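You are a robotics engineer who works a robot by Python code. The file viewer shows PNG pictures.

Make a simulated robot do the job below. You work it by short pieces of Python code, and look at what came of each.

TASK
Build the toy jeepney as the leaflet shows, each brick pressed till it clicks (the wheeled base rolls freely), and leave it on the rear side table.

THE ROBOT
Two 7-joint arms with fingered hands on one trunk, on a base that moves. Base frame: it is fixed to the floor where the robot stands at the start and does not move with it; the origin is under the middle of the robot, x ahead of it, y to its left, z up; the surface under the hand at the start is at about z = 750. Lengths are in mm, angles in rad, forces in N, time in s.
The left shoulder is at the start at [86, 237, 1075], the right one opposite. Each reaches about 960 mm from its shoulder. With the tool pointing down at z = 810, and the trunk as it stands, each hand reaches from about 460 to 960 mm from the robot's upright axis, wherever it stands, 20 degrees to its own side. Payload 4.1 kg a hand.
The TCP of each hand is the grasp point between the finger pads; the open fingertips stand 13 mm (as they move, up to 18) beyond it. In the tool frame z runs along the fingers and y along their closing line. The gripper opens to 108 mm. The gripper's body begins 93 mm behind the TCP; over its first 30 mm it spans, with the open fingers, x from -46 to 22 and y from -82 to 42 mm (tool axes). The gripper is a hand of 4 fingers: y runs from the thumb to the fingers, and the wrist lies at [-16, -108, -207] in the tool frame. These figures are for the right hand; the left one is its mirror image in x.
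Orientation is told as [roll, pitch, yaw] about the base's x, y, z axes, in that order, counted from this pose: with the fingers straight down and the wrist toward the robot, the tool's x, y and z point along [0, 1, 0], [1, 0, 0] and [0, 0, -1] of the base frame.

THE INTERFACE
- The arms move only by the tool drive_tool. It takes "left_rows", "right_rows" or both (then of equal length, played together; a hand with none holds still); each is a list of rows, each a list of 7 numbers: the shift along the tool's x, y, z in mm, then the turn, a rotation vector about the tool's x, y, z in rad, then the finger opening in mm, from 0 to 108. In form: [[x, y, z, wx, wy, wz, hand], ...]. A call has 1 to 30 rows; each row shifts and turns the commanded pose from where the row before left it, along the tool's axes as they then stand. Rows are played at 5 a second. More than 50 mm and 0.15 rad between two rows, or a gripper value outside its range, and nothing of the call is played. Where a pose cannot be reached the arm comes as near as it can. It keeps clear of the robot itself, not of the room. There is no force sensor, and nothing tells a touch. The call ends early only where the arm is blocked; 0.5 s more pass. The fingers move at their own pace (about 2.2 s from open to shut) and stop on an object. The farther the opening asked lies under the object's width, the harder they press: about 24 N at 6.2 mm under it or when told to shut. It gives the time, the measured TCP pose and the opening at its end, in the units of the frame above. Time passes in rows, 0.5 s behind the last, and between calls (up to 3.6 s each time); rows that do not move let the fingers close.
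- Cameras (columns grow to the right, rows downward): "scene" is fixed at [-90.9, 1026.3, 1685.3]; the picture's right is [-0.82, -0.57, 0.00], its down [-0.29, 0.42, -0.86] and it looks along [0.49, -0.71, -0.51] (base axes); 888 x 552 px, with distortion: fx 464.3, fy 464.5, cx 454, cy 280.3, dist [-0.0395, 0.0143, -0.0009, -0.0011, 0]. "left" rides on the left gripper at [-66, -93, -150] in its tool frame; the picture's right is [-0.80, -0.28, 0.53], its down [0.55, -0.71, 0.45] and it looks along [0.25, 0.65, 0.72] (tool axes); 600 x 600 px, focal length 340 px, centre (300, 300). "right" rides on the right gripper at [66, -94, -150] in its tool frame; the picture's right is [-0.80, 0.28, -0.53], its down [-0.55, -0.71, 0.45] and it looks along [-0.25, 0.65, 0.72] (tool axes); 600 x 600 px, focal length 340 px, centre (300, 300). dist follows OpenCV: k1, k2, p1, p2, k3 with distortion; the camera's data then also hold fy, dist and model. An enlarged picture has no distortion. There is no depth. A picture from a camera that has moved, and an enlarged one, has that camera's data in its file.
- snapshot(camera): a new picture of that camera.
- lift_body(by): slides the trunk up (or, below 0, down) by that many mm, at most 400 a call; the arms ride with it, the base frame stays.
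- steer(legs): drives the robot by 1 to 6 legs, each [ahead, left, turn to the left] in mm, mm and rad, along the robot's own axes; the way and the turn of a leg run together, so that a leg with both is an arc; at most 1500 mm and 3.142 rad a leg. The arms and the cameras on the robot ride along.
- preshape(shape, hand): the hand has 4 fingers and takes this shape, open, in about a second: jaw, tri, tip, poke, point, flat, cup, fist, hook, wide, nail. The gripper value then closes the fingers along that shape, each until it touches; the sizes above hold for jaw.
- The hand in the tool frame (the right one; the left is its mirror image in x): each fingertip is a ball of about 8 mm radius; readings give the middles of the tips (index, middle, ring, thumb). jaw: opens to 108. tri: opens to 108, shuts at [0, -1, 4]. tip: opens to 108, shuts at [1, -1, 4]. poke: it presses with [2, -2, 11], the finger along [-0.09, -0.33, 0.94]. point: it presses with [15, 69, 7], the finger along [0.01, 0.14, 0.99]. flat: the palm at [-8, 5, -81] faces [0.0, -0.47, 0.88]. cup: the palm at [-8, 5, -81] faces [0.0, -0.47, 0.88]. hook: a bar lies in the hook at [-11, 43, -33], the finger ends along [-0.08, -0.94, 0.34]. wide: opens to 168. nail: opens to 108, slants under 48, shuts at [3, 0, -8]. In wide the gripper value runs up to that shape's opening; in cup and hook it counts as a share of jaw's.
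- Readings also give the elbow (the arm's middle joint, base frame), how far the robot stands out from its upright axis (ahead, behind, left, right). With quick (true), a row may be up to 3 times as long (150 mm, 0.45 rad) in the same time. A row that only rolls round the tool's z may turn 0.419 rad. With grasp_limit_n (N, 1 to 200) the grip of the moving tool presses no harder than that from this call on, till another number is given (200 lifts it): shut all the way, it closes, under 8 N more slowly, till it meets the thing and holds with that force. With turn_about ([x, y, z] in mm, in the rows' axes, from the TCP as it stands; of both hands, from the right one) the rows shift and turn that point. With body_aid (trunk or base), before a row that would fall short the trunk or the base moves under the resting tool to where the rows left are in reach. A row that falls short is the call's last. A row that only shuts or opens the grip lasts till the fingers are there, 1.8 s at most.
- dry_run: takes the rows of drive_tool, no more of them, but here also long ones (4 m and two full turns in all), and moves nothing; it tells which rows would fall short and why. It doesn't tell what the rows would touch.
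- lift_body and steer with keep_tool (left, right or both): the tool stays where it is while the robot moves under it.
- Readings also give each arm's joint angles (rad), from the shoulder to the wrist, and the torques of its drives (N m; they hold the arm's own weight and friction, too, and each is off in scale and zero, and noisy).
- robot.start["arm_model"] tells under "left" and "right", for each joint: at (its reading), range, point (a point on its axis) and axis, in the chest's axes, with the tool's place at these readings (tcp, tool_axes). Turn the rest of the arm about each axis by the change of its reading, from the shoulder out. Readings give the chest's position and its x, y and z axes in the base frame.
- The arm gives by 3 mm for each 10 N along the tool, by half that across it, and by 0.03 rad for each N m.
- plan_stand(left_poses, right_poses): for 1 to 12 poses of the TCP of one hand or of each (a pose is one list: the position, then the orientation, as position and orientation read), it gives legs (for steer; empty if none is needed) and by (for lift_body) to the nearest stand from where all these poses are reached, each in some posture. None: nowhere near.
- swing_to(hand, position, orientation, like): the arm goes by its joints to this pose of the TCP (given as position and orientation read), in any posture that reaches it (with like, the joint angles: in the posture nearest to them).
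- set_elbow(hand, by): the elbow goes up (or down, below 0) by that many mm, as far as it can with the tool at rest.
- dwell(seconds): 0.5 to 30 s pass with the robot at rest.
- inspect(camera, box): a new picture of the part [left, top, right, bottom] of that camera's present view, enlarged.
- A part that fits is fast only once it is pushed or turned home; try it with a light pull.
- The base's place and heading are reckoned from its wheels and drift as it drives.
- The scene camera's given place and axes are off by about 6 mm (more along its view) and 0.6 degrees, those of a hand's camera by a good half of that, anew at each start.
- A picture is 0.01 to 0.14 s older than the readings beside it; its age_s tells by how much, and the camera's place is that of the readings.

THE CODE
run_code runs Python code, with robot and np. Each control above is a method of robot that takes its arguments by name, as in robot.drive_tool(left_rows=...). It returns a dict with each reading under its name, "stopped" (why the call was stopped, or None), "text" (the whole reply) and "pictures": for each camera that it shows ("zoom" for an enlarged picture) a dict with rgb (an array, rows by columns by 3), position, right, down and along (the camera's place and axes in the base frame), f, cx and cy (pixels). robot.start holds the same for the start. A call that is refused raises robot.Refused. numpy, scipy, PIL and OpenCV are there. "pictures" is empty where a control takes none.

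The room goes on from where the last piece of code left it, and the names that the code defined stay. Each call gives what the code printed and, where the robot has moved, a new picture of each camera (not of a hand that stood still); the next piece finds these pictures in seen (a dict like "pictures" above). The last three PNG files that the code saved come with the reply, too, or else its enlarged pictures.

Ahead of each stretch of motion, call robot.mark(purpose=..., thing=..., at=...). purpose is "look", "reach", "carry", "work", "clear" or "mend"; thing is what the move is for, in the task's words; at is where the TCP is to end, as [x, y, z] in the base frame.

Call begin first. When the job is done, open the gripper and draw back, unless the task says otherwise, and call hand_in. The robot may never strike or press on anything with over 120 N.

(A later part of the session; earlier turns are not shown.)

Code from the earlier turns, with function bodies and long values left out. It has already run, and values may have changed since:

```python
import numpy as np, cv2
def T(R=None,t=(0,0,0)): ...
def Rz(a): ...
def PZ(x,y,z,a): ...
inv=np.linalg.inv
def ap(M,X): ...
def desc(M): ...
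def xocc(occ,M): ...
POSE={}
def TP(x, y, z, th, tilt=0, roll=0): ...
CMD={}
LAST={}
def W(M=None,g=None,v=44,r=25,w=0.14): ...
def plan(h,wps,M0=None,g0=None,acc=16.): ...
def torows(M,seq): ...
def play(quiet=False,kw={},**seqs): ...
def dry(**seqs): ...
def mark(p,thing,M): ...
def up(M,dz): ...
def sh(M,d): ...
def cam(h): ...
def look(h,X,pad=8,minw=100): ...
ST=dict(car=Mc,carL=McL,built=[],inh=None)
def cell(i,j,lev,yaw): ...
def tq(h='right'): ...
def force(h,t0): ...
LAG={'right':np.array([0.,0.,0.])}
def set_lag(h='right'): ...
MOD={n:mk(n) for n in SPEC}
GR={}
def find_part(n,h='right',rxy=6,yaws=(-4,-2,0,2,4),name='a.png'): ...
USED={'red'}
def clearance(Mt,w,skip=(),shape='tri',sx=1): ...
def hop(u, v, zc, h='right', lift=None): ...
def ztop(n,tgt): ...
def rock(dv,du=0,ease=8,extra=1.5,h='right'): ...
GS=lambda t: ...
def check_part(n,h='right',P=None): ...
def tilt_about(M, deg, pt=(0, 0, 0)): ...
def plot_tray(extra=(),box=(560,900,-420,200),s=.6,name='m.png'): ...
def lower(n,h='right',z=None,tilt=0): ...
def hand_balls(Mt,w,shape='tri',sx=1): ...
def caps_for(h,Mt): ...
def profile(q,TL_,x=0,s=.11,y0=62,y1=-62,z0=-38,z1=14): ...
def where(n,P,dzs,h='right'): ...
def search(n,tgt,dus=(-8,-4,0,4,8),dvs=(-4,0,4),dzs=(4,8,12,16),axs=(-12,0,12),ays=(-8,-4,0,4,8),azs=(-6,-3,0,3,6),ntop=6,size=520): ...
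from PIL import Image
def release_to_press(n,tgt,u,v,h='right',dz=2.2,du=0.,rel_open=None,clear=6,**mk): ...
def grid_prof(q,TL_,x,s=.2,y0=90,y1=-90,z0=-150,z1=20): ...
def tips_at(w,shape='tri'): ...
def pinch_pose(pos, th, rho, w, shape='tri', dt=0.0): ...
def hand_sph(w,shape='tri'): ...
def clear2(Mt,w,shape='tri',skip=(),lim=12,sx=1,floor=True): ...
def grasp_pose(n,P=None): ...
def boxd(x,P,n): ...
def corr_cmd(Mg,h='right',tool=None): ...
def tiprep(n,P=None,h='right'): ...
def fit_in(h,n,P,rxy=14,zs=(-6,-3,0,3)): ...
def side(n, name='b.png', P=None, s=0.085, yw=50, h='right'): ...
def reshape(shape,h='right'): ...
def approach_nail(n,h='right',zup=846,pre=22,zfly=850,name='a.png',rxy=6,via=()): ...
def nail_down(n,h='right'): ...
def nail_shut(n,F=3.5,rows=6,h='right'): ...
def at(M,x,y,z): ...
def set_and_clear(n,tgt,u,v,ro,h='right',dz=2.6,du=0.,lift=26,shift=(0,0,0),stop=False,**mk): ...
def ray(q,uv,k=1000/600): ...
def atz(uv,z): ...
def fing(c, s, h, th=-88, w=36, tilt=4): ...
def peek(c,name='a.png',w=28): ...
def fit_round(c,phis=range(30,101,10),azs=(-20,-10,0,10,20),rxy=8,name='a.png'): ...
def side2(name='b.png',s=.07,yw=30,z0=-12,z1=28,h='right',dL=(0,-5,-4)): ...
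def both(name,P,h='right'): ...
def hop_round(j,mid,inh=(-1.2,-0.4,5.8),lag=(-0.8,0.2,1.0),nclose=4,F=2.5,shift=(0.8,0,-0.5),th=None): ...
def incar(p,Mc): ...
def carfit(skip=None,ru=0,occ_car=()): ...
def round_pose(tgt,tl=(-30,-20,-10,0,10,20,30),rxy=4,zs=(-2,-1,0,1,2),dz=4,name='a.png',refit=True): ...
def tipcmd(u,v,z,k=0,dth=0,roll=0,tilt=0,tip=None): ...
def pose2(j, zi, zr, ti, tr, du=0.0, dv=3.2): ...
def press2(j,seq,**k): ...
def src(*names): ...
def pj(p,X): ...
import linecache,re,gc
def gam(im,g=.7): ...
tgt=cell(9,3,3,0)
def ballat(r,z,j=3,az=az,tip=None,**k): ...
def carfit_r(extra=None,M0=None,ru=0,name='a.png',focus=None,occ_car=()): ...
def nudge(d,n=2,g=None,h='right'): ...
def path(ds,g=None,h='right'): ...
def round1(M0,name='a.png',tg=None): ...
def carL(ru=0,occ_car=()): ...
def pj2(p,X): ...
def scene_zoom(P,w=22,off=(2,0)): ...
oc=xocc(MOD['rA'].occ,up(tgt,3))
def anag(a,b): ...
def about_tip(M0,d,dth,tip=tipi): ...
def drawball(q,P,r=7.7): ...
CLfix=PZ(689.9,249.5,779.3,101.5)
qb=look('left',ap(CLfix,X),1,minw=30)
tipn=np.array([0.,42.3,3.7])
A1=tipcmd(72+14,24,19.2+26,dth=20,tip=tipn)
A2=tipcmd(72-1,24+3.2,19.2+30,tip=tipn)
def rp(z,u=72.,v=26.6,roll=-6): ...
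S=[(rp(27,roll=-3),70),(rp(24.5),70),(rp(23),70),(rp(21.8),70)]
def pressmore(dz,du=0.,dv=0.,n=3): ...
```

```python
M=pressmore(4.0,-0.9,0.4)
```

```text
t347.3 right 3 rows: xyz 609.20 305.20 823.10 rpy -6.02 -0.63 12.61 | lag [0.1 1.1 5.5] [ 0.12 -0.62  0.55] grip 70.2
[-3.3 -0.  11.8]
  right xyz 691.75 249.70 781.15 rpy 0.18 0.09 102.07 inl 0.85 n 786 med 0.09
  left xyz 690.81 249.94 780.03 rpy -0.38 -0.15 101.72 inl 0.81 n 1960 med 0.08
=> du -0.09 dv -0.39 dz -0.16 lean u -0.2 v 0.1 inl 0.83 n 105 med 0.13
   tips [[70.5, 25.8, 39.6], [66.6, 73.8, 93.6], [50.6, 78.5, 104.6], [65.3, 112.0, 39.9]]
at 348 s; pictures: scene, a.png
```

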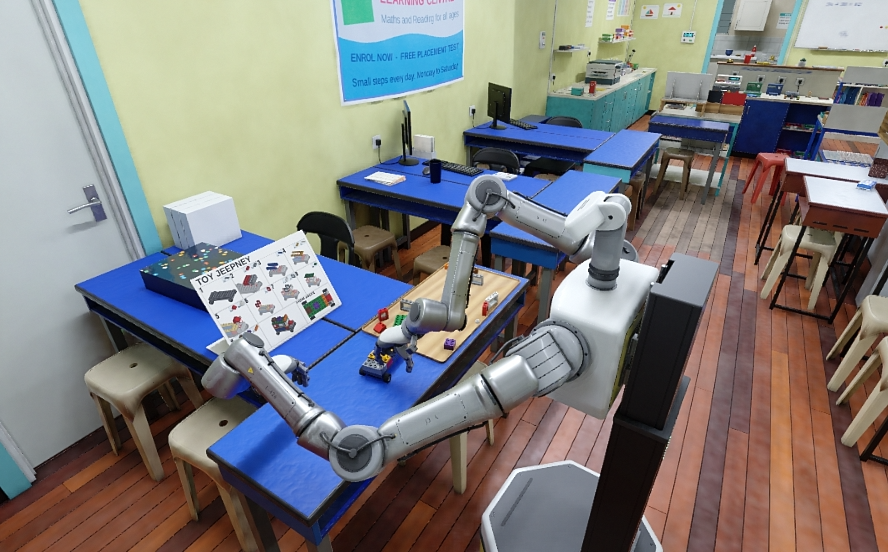

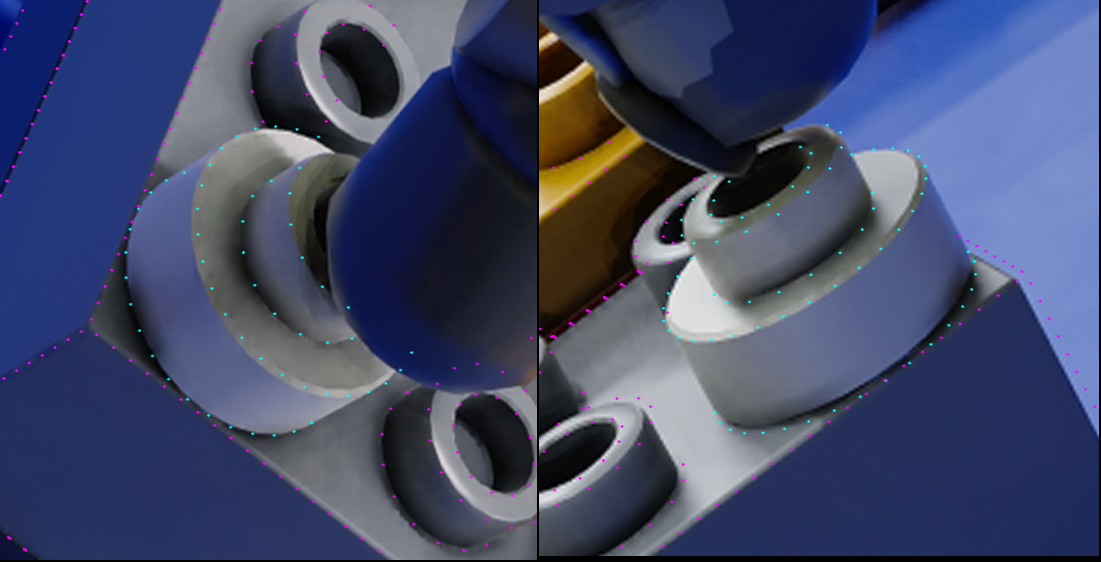

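```python
ST['built'].append(('rA',tgt.copy()))
keys=sorted([k for k in linecache.cache if re.fullmatch(r'code\d+',str(k))],key=lambda s:int(s[4:]))
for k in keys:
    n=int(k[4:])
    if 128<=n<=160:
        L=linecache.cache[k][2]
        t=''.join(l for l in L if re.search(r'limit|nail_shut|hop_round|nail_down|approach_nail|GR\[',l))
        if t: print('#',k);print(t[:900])
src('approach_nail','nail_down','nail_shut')
```

```text
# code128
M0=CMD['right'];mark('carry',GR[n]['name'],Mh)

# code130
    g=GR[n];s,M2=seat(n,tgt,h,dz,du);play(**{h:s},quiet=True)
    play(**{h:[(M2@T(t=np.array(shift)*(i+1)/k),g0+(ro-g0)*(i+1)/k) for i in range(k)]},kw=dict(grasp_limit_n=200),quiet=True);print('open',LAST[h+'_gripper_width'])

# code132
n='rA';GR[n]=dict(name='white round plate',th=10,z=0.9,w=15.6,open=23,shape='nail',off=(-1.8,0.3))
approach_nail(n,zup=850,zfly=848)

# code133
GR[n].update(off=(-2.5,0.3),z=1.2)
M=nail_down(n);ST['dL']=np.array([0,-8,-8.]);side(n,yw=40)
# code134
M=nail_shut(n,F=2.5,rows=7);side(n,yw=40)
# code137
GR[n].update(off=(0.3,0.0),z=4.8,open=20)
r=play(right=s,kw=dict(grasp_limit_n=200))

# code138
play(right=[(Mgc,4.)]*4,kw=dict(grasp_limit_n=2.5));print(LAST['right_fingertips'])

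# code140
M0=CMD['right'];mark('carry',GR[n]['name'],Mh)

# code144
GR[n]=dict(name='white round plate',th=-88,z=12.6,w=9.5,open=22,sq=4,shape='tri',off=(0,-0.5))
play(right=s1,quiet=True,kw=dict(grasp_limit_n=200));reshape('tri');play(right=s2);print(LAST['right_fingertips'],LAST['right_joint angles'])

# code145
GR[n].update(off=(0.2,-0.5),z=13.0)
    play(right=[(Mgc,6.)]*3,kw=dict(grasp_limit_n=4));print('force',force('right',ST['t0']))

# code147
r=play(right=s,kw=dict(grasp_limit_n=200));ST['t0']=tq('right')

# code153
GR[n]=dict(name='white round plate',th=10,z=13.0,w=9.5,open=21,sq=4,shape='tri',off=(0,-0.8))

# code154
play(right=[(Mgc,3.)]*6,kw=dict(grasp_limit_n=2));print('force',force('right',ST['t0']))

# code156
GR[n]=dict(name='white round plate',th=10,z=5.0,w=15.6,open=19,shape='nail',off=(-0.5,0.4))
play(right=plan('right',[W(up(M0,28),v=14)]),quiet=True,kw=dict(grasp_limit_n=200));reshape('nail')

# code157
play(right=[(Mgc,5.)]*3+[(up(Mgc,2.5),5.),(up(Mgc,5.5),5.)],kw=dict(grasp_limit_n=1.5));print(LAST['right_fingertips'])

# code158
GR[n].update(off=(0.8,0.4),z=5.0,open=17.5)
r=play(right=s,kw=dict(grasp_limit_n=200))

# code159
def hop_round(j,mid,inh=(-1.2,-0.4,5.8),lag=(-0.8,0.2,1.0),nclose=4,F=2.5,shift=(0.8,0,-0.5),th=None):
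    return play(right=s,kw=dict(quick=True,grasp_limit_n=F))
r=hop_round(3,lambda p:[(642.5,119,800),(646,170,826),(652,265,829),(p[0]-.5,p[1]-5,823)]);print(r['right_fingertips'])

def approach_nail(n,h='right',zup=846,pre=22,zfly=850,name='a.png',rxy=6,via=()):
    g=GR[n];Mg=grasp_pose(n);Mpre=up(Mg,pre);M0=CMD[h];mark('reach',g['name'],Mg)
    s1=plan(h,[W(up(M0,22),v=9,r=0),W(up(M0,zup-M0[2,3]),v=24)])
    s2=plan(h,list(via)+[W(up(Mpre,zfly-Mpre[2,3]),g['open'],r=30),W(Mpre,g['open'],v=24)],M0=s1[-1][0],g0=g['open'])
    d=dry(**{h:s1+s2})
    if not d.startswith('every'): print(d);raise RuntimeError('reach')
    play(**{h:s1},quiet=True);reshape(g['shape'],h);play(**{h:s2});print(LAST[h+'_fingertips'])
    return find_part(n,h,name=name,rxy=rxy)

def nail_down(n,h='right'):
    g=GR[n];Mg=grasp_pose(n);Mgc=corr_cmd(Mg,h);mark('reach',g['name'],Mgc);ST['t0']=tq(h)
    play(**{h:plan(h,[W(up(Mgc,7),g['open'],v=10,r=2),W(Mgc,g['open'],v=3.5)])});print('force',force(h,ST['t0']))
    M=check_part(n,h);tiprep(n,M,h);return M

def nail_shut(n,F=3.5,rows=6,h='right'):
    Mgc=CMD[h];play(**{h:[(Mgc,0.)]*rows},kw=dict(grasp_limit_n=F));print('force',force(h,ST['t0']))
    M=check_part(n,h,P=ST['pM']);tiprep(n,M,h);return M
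at 348 s; pictures: none, as the robot has not moved
```

```python
n='rB';print(desc(POSE[n]),desc(POSE['rwA']),desc(POSE['purple']),MOD['purple'].size,MOD['rwA'].size,USED)
for th in (45,55,65,75,85,95,105,115,125,-60,-75,-85):
    GR[n]=dict(name='white round plate',th=th,z=5.0,w=15.6,open=17.5,shape='nail',off=(0.8,0.4))
    Mg=grasp_pose(n);print(th,clear2(Mg,17.5,'nail',(n,),14,floor=False),clearance(Mg,17.5,(n,),'nail'))
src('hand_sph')
print(LAST['right_joint angles'])
```

```text
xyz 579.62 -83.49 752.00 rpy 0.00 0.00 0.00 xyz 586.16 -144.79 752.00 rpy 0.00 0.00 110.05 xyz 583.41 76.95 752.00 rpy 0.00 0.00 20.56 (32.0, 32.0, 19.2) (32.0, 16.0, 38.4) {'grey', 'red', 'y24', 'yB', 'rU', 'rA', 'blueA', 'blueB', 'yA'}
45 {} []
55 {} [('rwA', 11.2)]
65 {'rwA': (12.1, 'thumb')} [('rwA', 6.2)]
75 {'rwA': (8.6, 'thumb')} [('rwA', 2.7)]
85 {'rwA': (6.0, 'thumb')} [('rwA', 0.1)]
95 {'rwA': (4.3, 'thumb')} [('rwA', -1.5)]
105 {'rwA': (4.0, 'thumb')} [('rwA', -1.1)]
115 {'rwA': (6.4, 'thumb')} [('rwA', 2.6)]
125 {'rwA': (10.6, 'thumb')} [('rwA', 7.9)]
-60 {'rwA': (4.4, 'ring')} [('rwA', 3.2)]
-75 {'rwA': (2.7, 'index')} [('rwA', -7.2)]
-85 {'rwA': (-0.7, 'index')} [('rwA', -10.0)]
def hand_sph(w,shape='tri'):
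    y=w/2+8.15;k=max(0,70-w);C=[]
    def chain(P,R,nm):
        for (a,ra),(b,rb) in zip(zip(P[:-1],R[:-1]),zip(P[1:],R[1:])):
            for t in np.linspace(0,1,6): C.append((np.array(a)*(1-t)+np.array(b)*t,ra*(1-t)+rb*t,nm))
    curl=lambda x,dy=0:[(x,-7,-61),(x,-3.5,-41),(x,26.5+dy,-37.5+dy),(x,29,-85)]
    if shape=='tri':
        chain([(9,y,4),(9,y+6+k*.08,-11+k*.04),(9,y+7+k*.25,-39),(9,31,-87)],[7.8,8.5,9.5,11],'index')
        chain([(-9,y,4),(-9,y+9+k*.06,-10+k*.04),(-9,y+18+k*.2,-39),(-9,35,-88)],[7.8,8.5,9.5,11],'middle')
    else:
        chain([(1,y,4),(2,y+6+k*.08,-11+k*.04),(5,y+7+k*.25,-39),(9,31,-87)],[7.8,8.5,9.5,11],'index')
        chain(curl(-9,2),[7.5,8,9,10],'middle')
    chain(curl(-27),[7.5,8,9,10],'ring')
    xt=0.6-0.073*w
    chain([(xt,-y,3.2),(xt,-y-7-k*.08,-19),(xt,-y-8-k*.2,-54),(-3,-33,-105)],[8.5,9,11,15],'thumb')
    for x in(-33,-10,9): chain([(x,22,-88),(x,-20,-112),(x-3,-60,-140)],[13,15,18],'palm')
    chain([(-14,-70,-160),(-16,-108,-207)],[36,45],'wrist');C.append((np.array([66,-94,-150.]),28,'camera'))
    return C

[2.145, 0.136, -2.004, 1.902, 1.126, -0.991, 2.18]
at 348 s; pictures: none, as the robot has not moved
```

```python
ST['carF']=PZ(692.1,249.2,781.2,102.0)
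n='rB';GR[n]=dict(name='white round plate',th=70,z=5.0,w=15.6,open=18,shape='nail',off=(0.8,0.4))
M0=CMD['right'];Mg=grasp_pose(n);Mpre=up(Mg,16)
s1=[(up(M0,3),70),(up(M0,7),70),(up(M0,14),70)]
s2=plan('right',[W(up(M0,36),60,v=20,r=12),W(at(Mg,600,20,846),20,r=50),W(up(Mg,55),18,r=20),W(Mpre,18,v=20)],M0=s1[-1][0],g0=70)
d=dry(right=s1+s2);print(d[:100],len(s2))
for k,(M_,g) in enumerate(s2):
    c=clear2(M_,g,'nail',(n,),8,floor=False)
    if c: print(k,c)
assert d.startswith('every')
mark('reach','white round plate',Mg)
play(right=s1+s2);print(LAST['right_fingertips'])
find_part(n,rxy=6,name='a.png');peek(POSE[n][:3,3],'b.png',w=40)
```

```text
every row is in reach
right fingertips at the last pose, as now bent (base frame): [[595.0, -44.0, 7 14
t351.6 right 17 rows: xyz 578.90 -84.50 774.10 rpy -0.11 -0.11 70.36 | lag [-0.1 -1.7  1.1] [ 0.07 -0.15  0.36] grip 18.3
[[2.2, 17.1, -8.3], [-8.7, -4.3, -50.4], [-26.6, -8.5, -60.3], [1.0, -17.2, -9.8]]
rB xyz 581.80 -87.34 751.98 rpy 0.01 0.01 0.00 inl 0.86 n 29 med 0.07 moved [ 2.2 -3.9 -0. ]
at 352 s; pictures: scene, right, a.png, b.png
```

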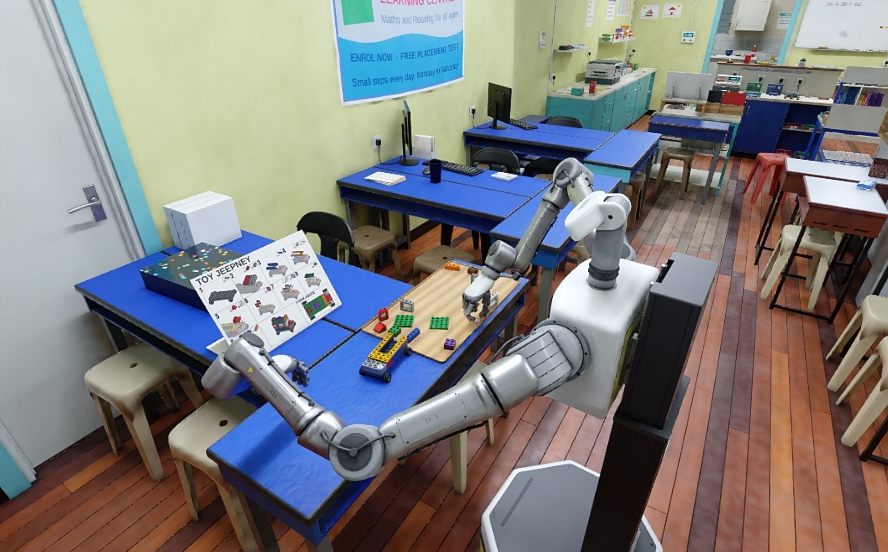

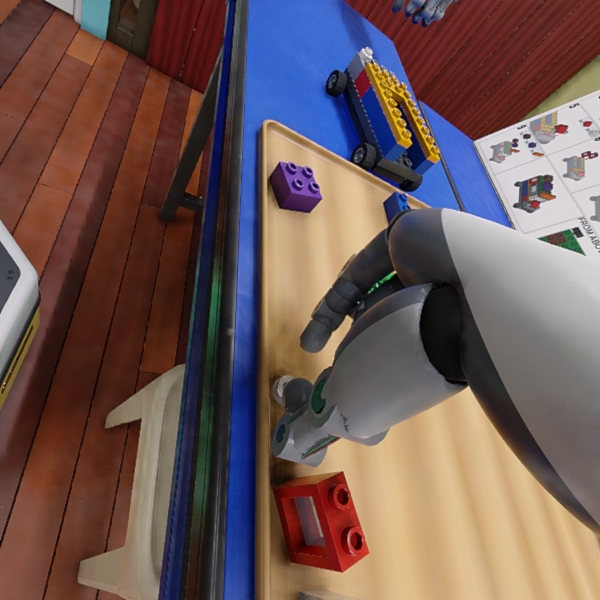

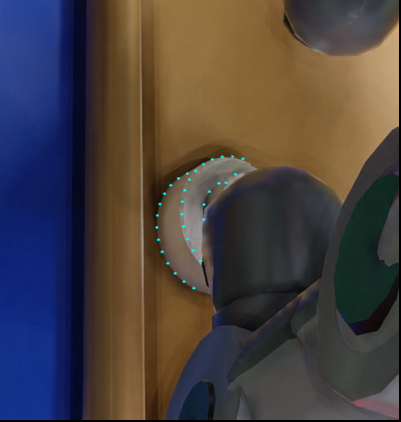

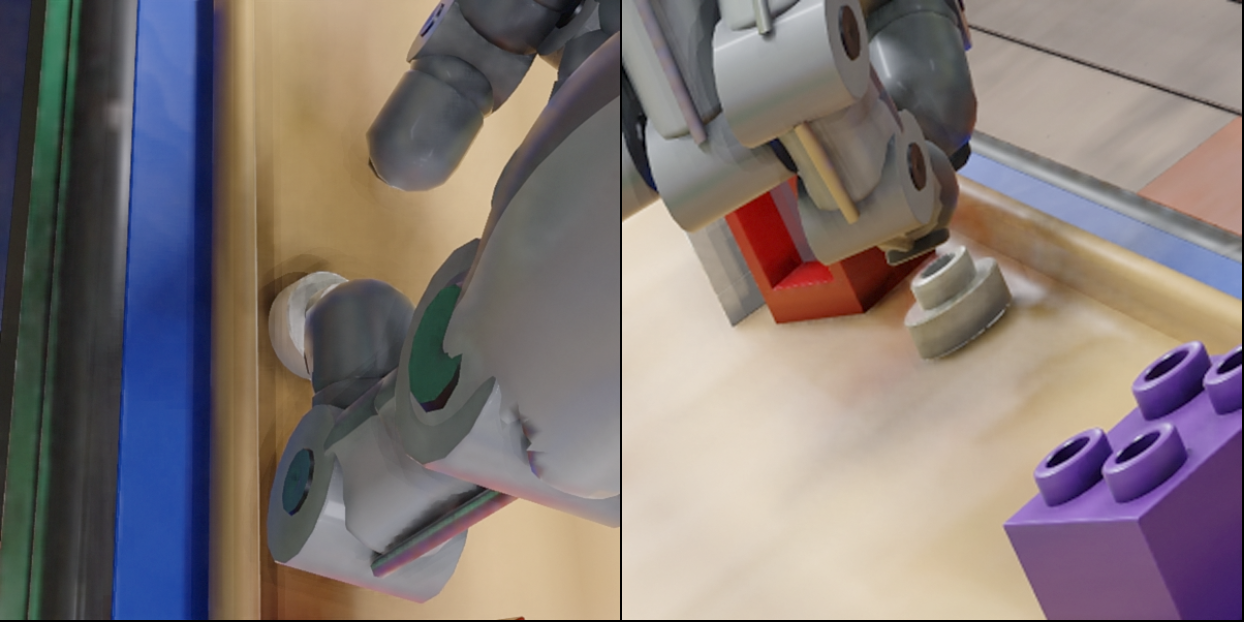

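```python
for k in POSE:
    if k not in USED and k!='rB': POSE[k]=sh(POSE[k],(0.8,-3.2,0))
Mg=grasp_pose(n);Mgc=corr_cmd(Mg);mark('reach','white round plate',Mgc);ST['t0']=tq().copy()
play(right=plan('right',[W(up(Mgc,8),18,v=8,r=2),W(Mgc,18,v=3.5)]));print(force('right',ST['t0']))
ST['pM']=POSE[n];M=check_part(n)
```

```text
t352.7 right 4 rows: xyz 581.10 -89.80 759.00 rpy 0.06 0.11 70.02 | lag [ 0.9 -1.4  2.8] [-0.1   0.    0.25] grip 18.9
[-0.6 -2.3  4.3]
in tool xyz -0.27 0.82 7.80 rpy -179.78 -0.70 160.05 inl 0.98 n 47 med 0.06 | z 751.0 tips [[2.2, 17.1, -8.3], [-8.7, -4.3, -50.4], [-26.6, -8.5, -60.3], [1.0, -17.2, -9.8]]
at 353 s; pictures: scene, right, a.png
```

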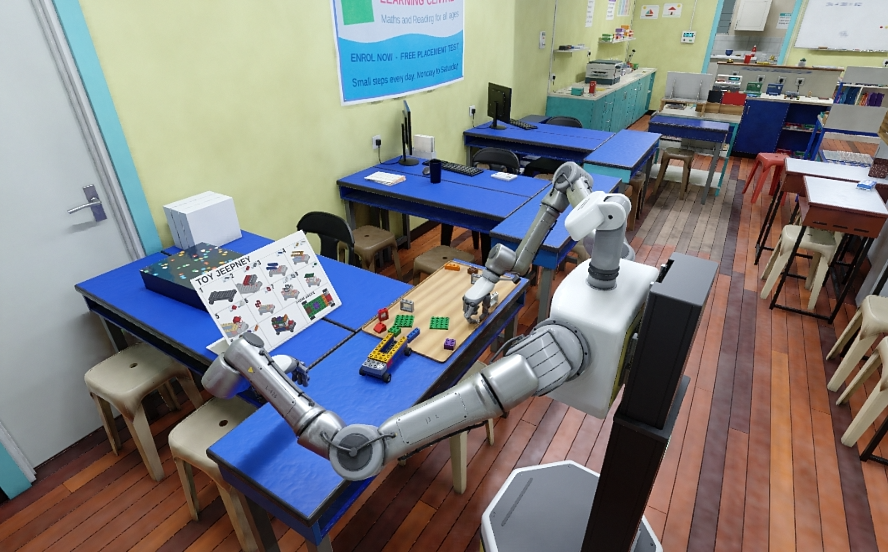

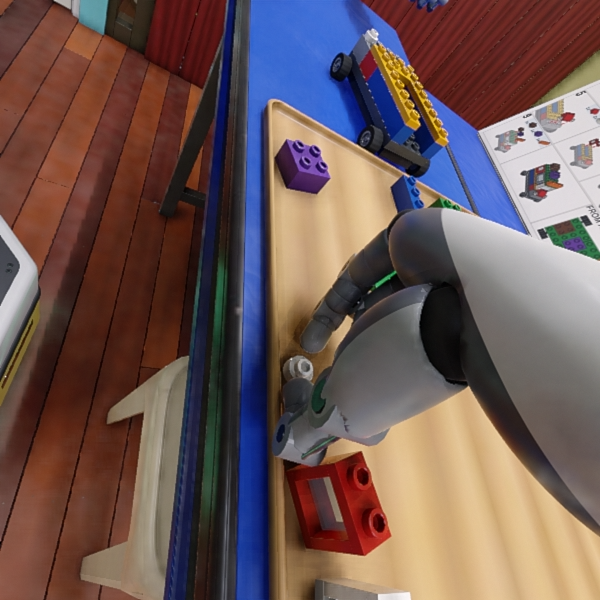

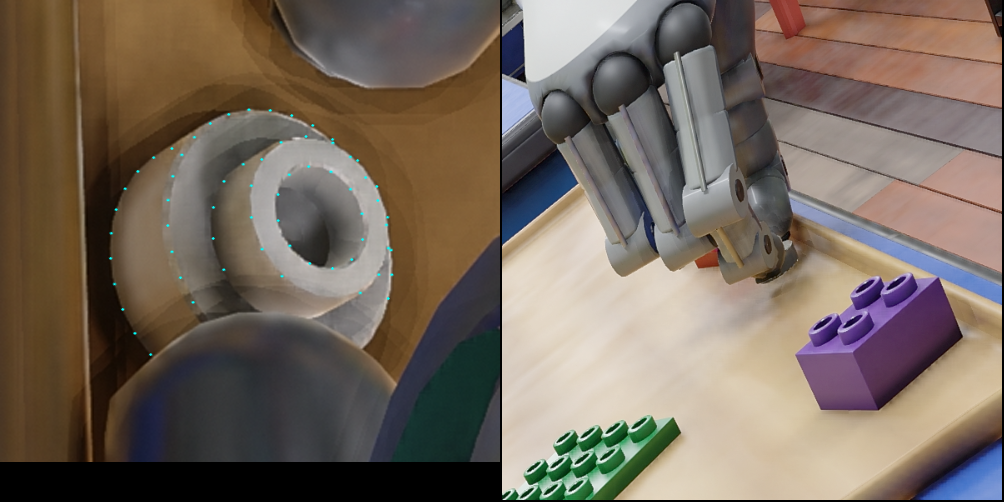

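```python
Mgc=CMD['right']@T(t=(1.5,0.4,1.6));play(right=[(Mgc,18)]);print(force('right',ST['t0']))
M=check_part(n,P=ST['pM'])
def inh_at(M,z):
    # slide the fitted part along the camera ray to the given depth in the tool frame
    X=inv(ST['pp']['tool'])@M;p=X[:3,3];d=p-np.array([66,-94,-150.]);return p+d*(z-p[2])/d[2]
print(np.round(inh_at(M,cam('right')['tool'][2,3]-752),2))
```

```text
t353.3 right 1 rows: xyz 580.90 -89.80 758.10 rpy -0.06 0.11 70.07 | lag [ 2.  -2.3  3.5] [-0.14 -0.1   0.31] grip 19.2
[5.1 2.5 3.2]
in tool xyz -0.26 0.07 7.13 rpy -179.67 -1.11 160.04 inl 0.92 n 46 med 0.06 | z 750.3 tips [[2.2, 17.1, -8.3], [-8.7, -4.3, -50.4], [-26.6, -8.5, -60.3], [1.0, -17.2, -9.8]]
[ 0.48 -0.98  5.39]
at 353 s; pictures: scene, a.png
```

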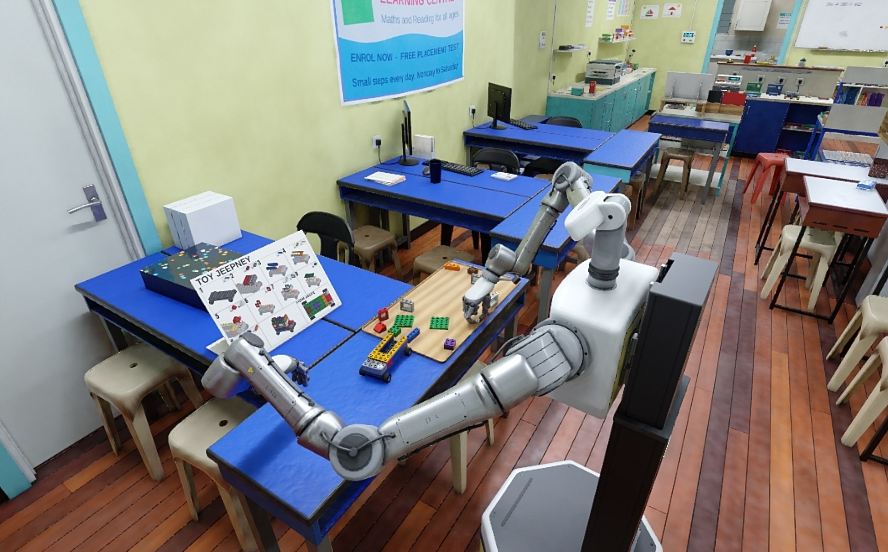

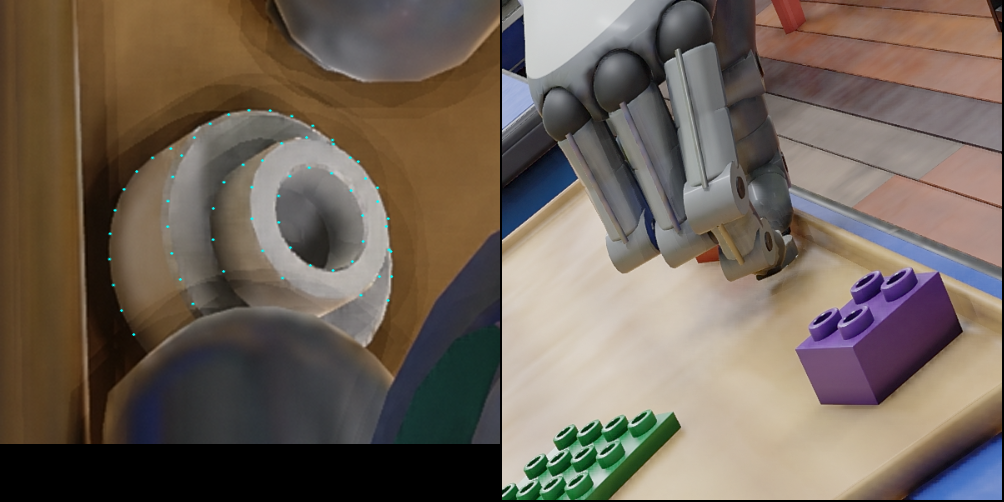

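```python
Mgc=up(CMD['right']@T(t=(-0.2,0,0)),0.5);Mgc[:3,:3]=Rz(6)@Mgc[:3,:3]
play(right=[(Mgc,18)]);print(force('right',ST['t0']))
M=check_part(n,P=ST['pM']);print(np.round(inh_at(M,cam('right')['tool'][2,3]-752),2))
```

```text
t353.9 right 1 rows: xyz 580.20 -88.70 757.00 rpy 0.06 0.29 76.03 | lag [ 1.1 -1.1  1.9] [-0.27  0.04  0.27] grip 17.9
[ 2.9  2.6 -3.7]
in tool xyz -1.33 -0.55 6.34 rpy -179.86 -0.82 165.95 inl 0.87 n 46 med 0.05 | z 751.1 tips [[2.2, 17.1, -8.3], [-8.7, -4.3, -50.4], [-26.6, -8.5, -60.3], [1.1, -18.1, -8.8]]
[-0.95 -1.09  5.44]
at 354 s; pictures: scene, right, a.png
```

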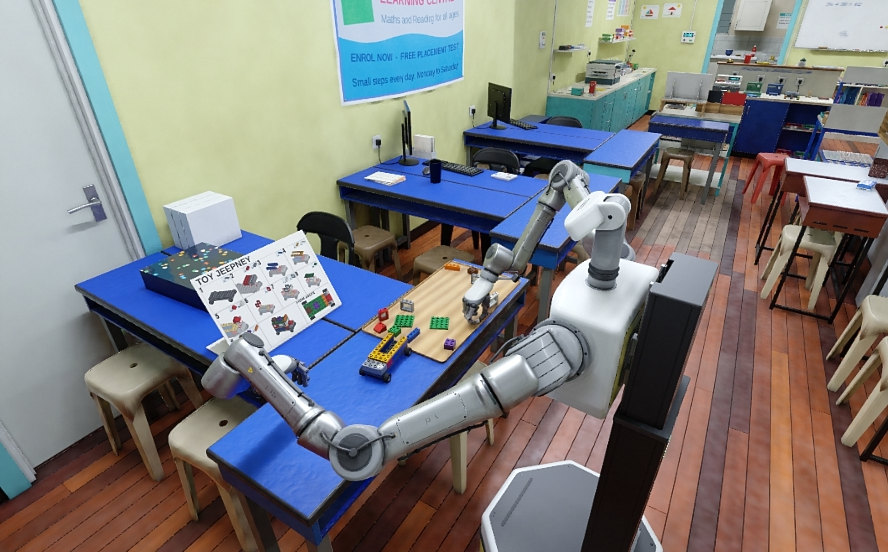

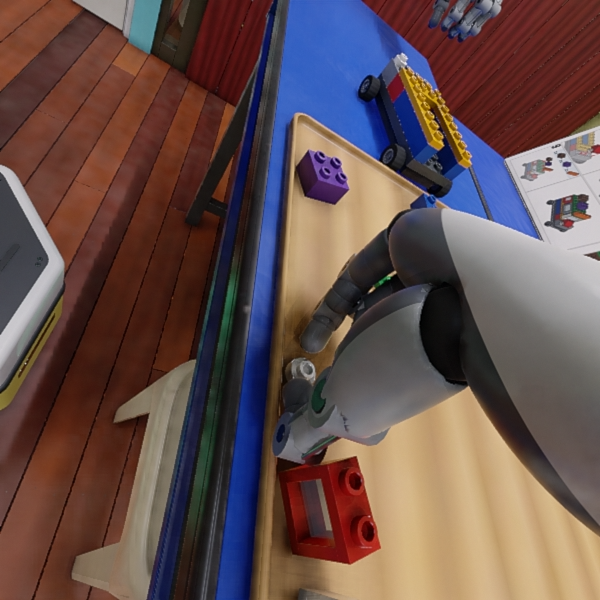

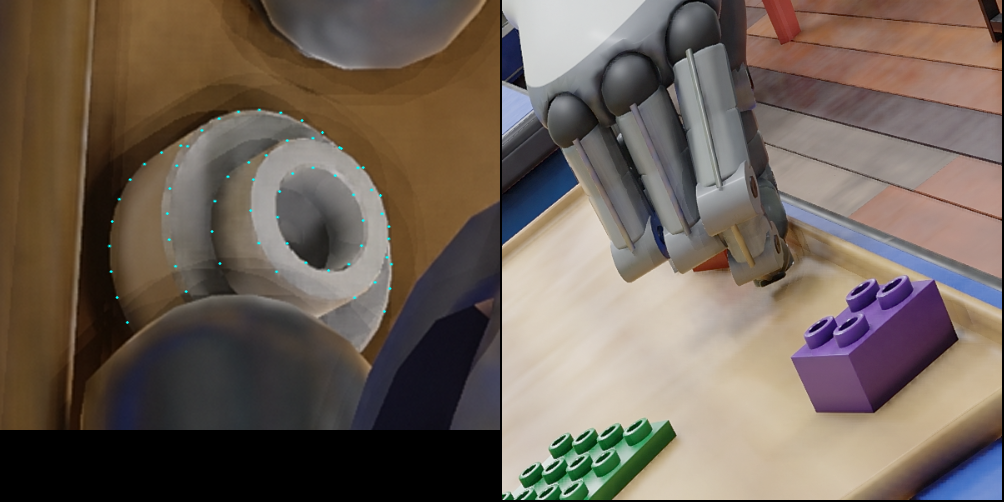

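```python
M0=CMD['right'];g=6.
def P_(x,y,z,th): return TP(x,y,z,th)
MT=TP(648,114,756.6,12)
s=[(M0,g)]*4+[(sh(M0,(1,1,10)),g),(P_(593,-60,790,65),g),(P_(620,20,800,43),g),(P_(642,92,786,22),g),(P_(647.5,112,766,12.5),g),(MT,g),(MT,g),(MT,18.5)]
for k,(M_,g_) in enumerate(s[4:]): print(k,clear2(M_,16,'nail',(n,),12,floor=False))
d_=robot.dry_run(right_rows=torows(CMD['right'],s))['text'];print(d_[:80]);assert d_.startswith('every')
mark('carry','white round plate',MT)
r=play(right=s,kw=dict(quick=True,grasp_limit_n=2.5));print(r['right_fingertips'])
Tt=cam('right')['tool'];g0=ap(Tt,(-0.5,-0.5,6));POSE[n]=PZ(g0[0],g0[1],752.,0)
M=check_part(n);print(np.round(inh_at(M,Tt[2,3]-752),2))
```

```text
0 {'rwA': (10.2, 'thumb')}
1 {}
2 {}
3 {}
4 {}
5 {}
6 {}
7 {}
every row is in reach
right fingertips at the last pose, as now bent (base frame
t358.0 right 12 rows: xyz 648.50 112.10 757.00 rpy -0.23 -0.17 12.26 | lag [ 0.5 -1.9  0.4] [-0.19 -0.22  0.26] grip 19.3
[[2.2, 17.1, -8.3], [-9.1, -5.1, -52.9], [-26.6, -8.5, -60.3], [1.5, -16.9, -9.0]]
in tool xyz 0.65 -1.76 2.82 rpy -179.37 -1.65 102.27 inl 0.99 n 44 med 0.08 | z 754.3 tips [[2.2, 17.1, -8.3], [-9.1, -5.1, -52.9], [-26.6, -8.5, -60.3], [1.5, -16.9, -9.0]]
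[-0.35 -0.35  5.15]
at 358 s; pictures: scene, right, a.png
```

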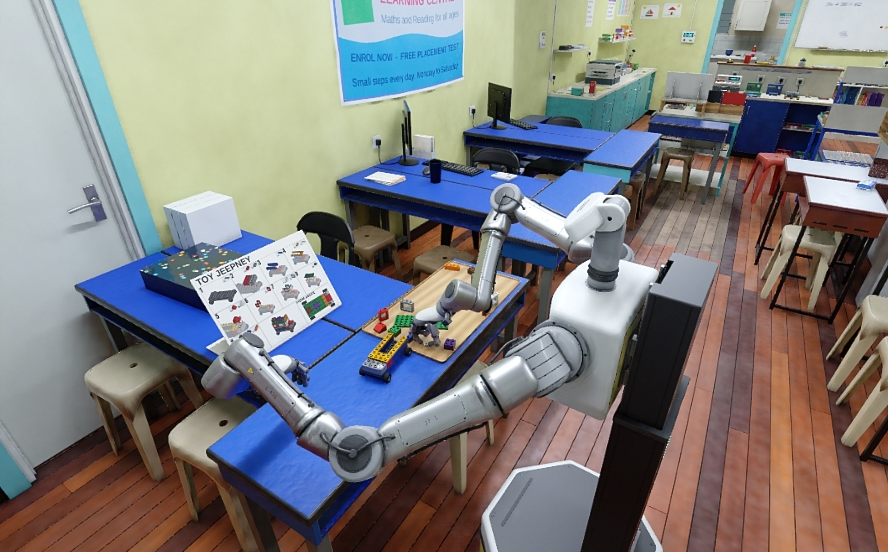

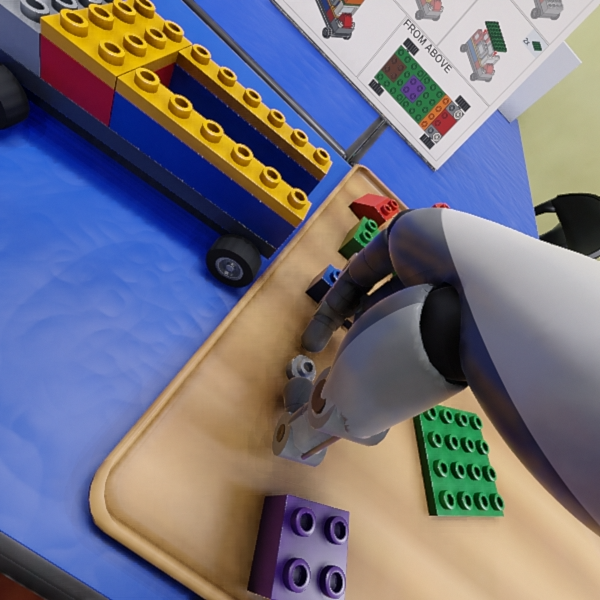

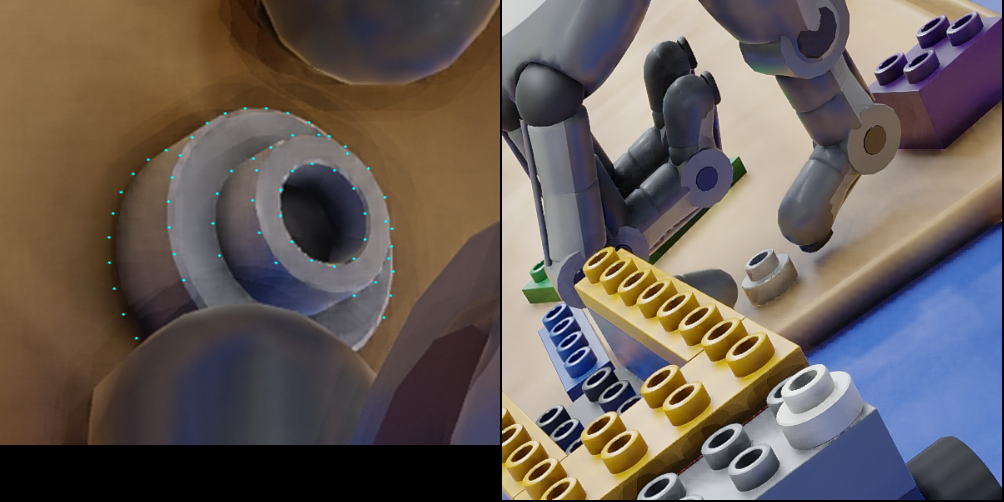

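```python
print(desc(ST['carL']));carL()
Mgc=CMD['right']@T(t=(1.0,0,-0.9));mark('reach','white round plate',Mgc)
play(right=[(Mgc,18.5)])
M=check_part(n,P=PZ(*ST['pM'][:2,3],752,0));print(np.round(inh_at(M,cam('right')['tool'][2,3]-752),2),np.round(inh_at(M,5.8),2))
```

```text
xyz 690.81 249.94 780.03 rpy -0.38 -0.15 101.72
  left xyz 691.06 248.23 779.19 rpy -0.35 -0.08 101.71 inl 0.82 n 2210 med 0.11
t358.7 right 1 rows: xyz 647.80 114.50 757.20 rpy -0.17 -0.11 12.26 | lag [ 0.  -0.5 -0.3] [-0.14 -0.15  0.26] grip 19.3
in tool xyz -3.29 1.74 7.54 rpy -179.16 -0.79 102.23 inl 0.90 n 44 med 0.05 | z 750.4 tips [[2.2, 17.1, -8.3], [-9.0, -4.4, -50.5], [-26.6, -8.5, -60.3], [1.5, -16.9, -9.0]]
[-2.58  0.75  5.91] [-2.53  0.69  5.8 ]
at 359 s; pictures: scene, a.png
```

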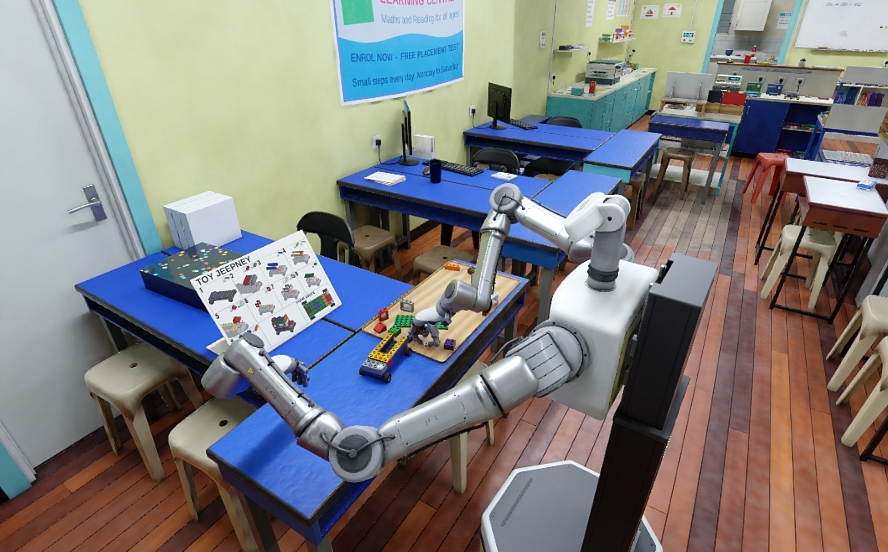

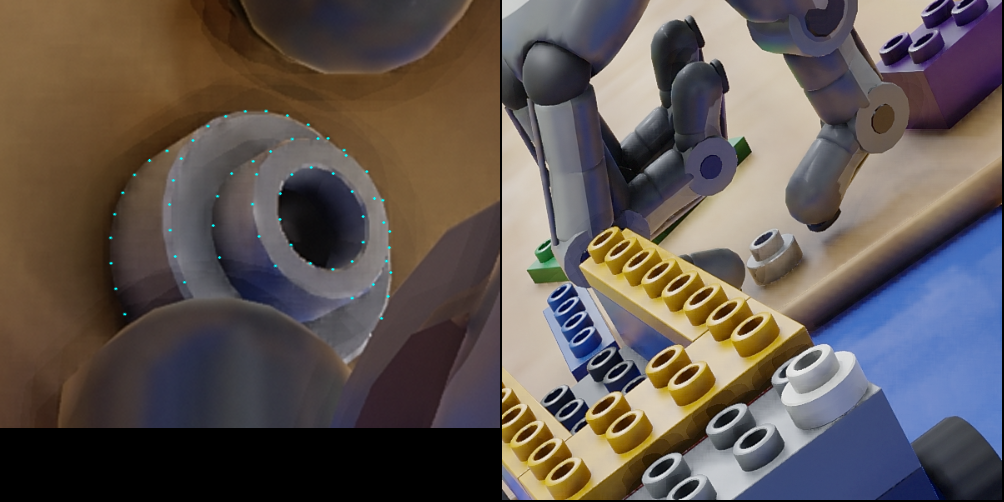

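```python
Mgc=CMD['right']@T(t=(-1.3,0.4,0));play(right=[(Mgc,18.5)])
M=check_part(n,P=PZ(*ST['pM'][:2,3],752,0));print(np.round(inh_at(M,cam('right')['tool'][2,3]-752),2),np.round(inh_at(M,5.8),2))
ST['car']=ST['carF'].copy();carfit()
qc=look('left',ap(CLfix,ap(cell(9,3,3,0),np.array([[a,b_,c] for a in(-40,26) for b_ in(-60,30) for c in(-30,20)]))),1,minw=30)
print(qb['cx'],qc['cx'],qb['cy'],qc['cy'],qb['f'],qc['f']);Image.fromarray(anag(qb['rgb'],qc['rgb'])).save('b.png')
```

```text
t359.4 right 1 rows: xyz 648.50 111.90 758.60 rpy -0.17 -0.06 12.26 | lag [ 0.  -1.9  1.1] [-0.16 -0.09  0.26] grip 19.3
in tool xyz -1.82 0.40 7.36 rpy -179.83 -0.58 102.25 inl 0.80 n 43 med 0.06 | z 751.5 tips [[2.2, 17.1, -8.3], [-9.0, -4.4, -50.5], [-26.6, -8.5, -60.3], [1.5, -16.9, -9.0]]
[-1.59  0.09  6.83] [-1.15 -0.53  5.8 ]
  right xyz 692.27 251.48 781.81 rpy 0.35 -0.09 101.98 inl 0.93 n 2540 med 0.09
  left xyz 691.08 248.25 779.14 rpy -0.35 -0.08 101.72 inl 0.82 n 2210 med 0.11
-132.8 -132.8 855.7 855.7 1669.7 1669.7
at 359 s; pictures: scene, a.png, b.png
```

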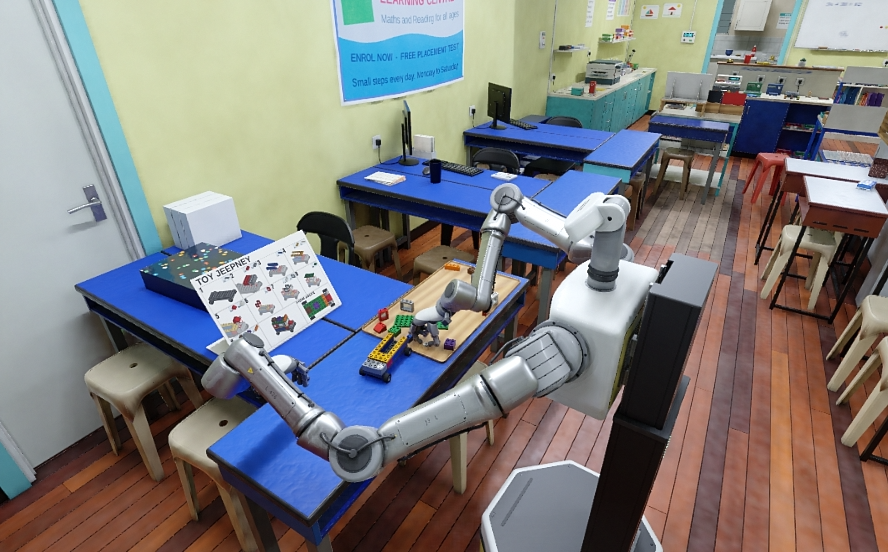

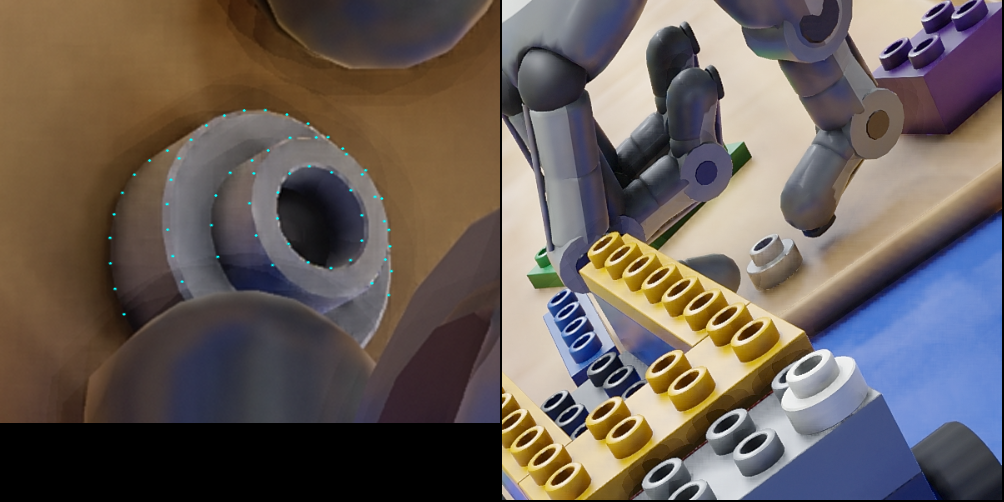

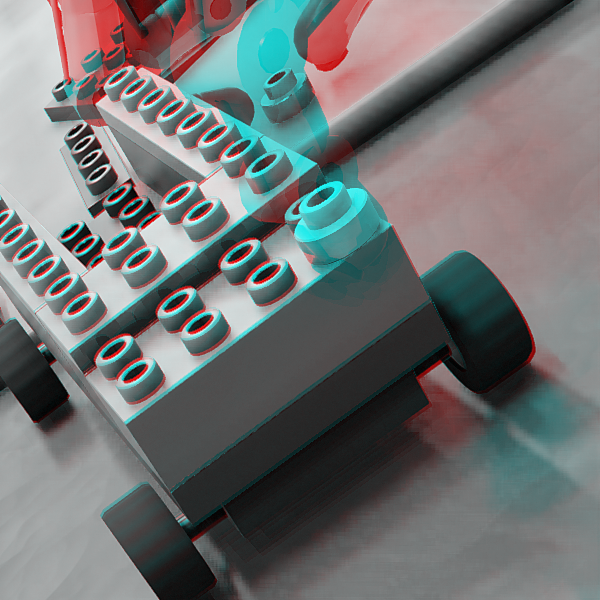

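```python
ST['carF']=PZ(692.8,251.2,781.2,102.0)
tgt=cell(9,0,3,0);ST['tgt']=tgt
r=hop_round(0,lambda p:[(651,118,800),(668,171,828),(693,266,830),(p[0]-.5,p[1]-5,823)],inh=(-1.3,-0.4,6.1),lag=(-1.1,1.4,1.7),shift=(0,0,0));print(r['right_fingertips'])
oc=xocc(MOD['rA'].occ,up(tgt,3));ST['car']=PZ(692.3,250.5,781,102)
carfit(occ_car=oc);M=round_pose(tgt,dz=3.7,refit=False)
```

```text
steps [0, 0, 0, 6, 36, 62, 98, 55, 11, 4, 0, 0]
t363.7 right 13 rows: xyz 702.80 326.90 809.30 rpy -0.17 -0.06 12.26 | lag [0.7 1.  0.6] [-0.16 -0.09  0.26] grip 20.8
[[1.6, 18.6, -7.8], [-9.1, -5.1, -50.5], [-26.6, -8.5, -60.3], [1.6, -17.8, -8.8]]
  right xyz 691.01 251.30 781.19 rpy 0.05 0.03 102.13 inl 0.91 n 3394 med 0.08
  left xyz 691.14 248.02 779.01 rpy -0.26 -0.14 101.73 inl 0.64 n 1655 med 0.10
=> du 1.08 dv -1.05 dz 3.05 lean u 13.0 v -18.3 inl 0.85 n 109 med 0.13
   tips [[74.0, -45.9, 35.5], [63.3, -22.1, 78.2], [45.8, -18.8, 88.0], [73.8, -9.5, 36.4]]
at 364 s; pictures: scene, right, a.png
```

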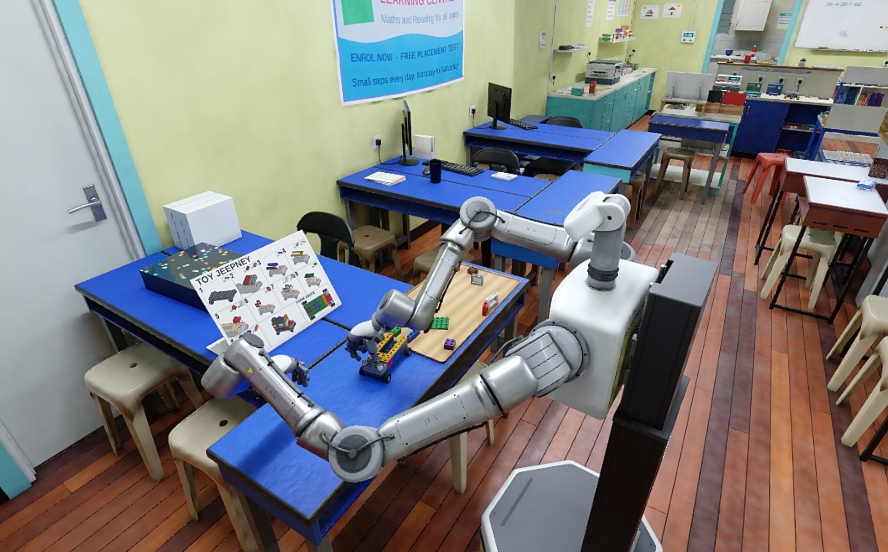

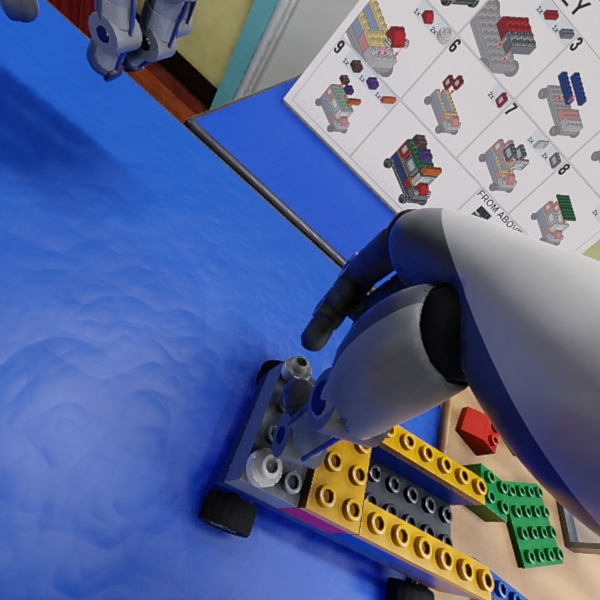

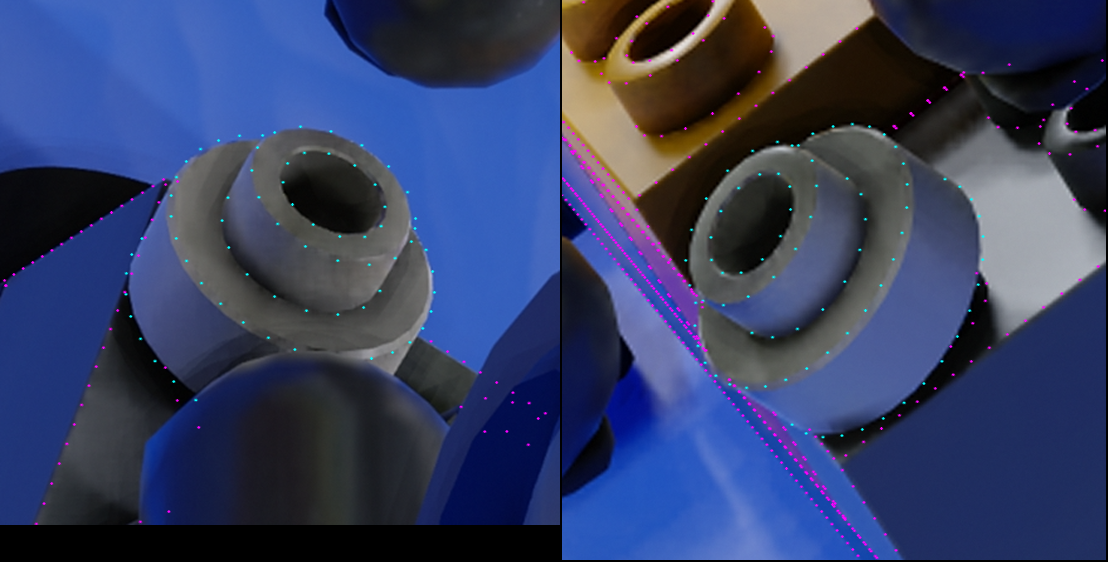

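```python
USED.add('rB');set_lag();print(LAG)
LAG['right']=np.array([0.3,0.8,1.2])
az=np.arctan2(M[1,2],M[0,2]);print(np.degrees(az))
M0=CMD['right']
A=ballat(27,30,j=0,az=az,tip=tipn);B=ballat(22.5,7.2,j=0,az=az,tip=tipn)
s=[(up(M0,6),20),(up(M0,16),24),(up(M0,24),45)]+plan('right',[W(up(A,4),70,v=14,r=6),W(up(B,9),70,v=10,r=3),W(B,70,v=6)],M0=up(M0,24),g0=45)
print([(np.round(ap(inv(ST['car']),m_[:3,3]),0).tolist(),round(g_)) for m_,g_ in s])
```

```text
{'right': array([0.47548222, 1.87432213, 0.08691245])}
-54.49008719883009
[([71.0, -26.0, 34.0], 20), ([71.0, -26.0, 44.0], 24), ([71.0, -26.0, 52.0], 45), ([76.0, -19.0, 53.0], 53), ([83.0, -9.0, 55.0], 64), ([86.0, -2.0, 49.0], 70), ([85.0, -0.0, 40.0], 70), ([84.0, 0.0, 34.0], 70), ([84.0, 0.0, 29.0], 70)]
at 364 s; pictures: none, as the robot has not moved
```

```python
mark('mend','white round plate',B)
play(right=s[:5]+[s[5]]+s[5:],kw=dict(grasp_limit_n=200));print(LAST['right_fingertips'])
carfit(occ_car=oc);M=round_pose(tgt,dz=3,refit=False,rxy=2)
b=ap(inv(ST['car'])@ST['tool'],tipn)-tgt[:3,3];print('ball rel',np.round(b,1),np.hypot(*b[:2]),np.degrees(np.arctan2(b[1],b[0])))
```

```text
t366.1 right 10 rows: xyz 670.20 334.70 812.50 rpy -0.17 -0.06 12.26 | lag [-2.6  1.   2.4] [-0.16 -0.09  0.13] grip 70.2
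[[-0.3, 42.8, 2.7], [-9.9, -3.8, -51.0], [-26.6, -8.5, -60.3], [-5.3, -43.4, 1.7]]
  right xyz 691.54 251.47 781.09 rpy -0.01 0.05 102.08 inl 0.85 n 1732 med 0.10
  left xyz 691.37 247.56 778.82 rpy -0.44 -0.08 101.93 inl 0.52 n 2069 med 0.12
=> du 1.03 dv -1.31 dz 3.37 lean u 15.3 v -18.0 inl 0.84 n 113 med 0.07
   tips [[85.4, -40.8, 28.5], [75.7, 5.9, 82.1], [59.0, 10.6, 91.4], [80.1, 45.4, 29.3]]
ball rel [ 13.7 -16.3   8.3] 21.290549690988396 -49.84471514159295
at 366 s; pictures: scene, right, a.png
```

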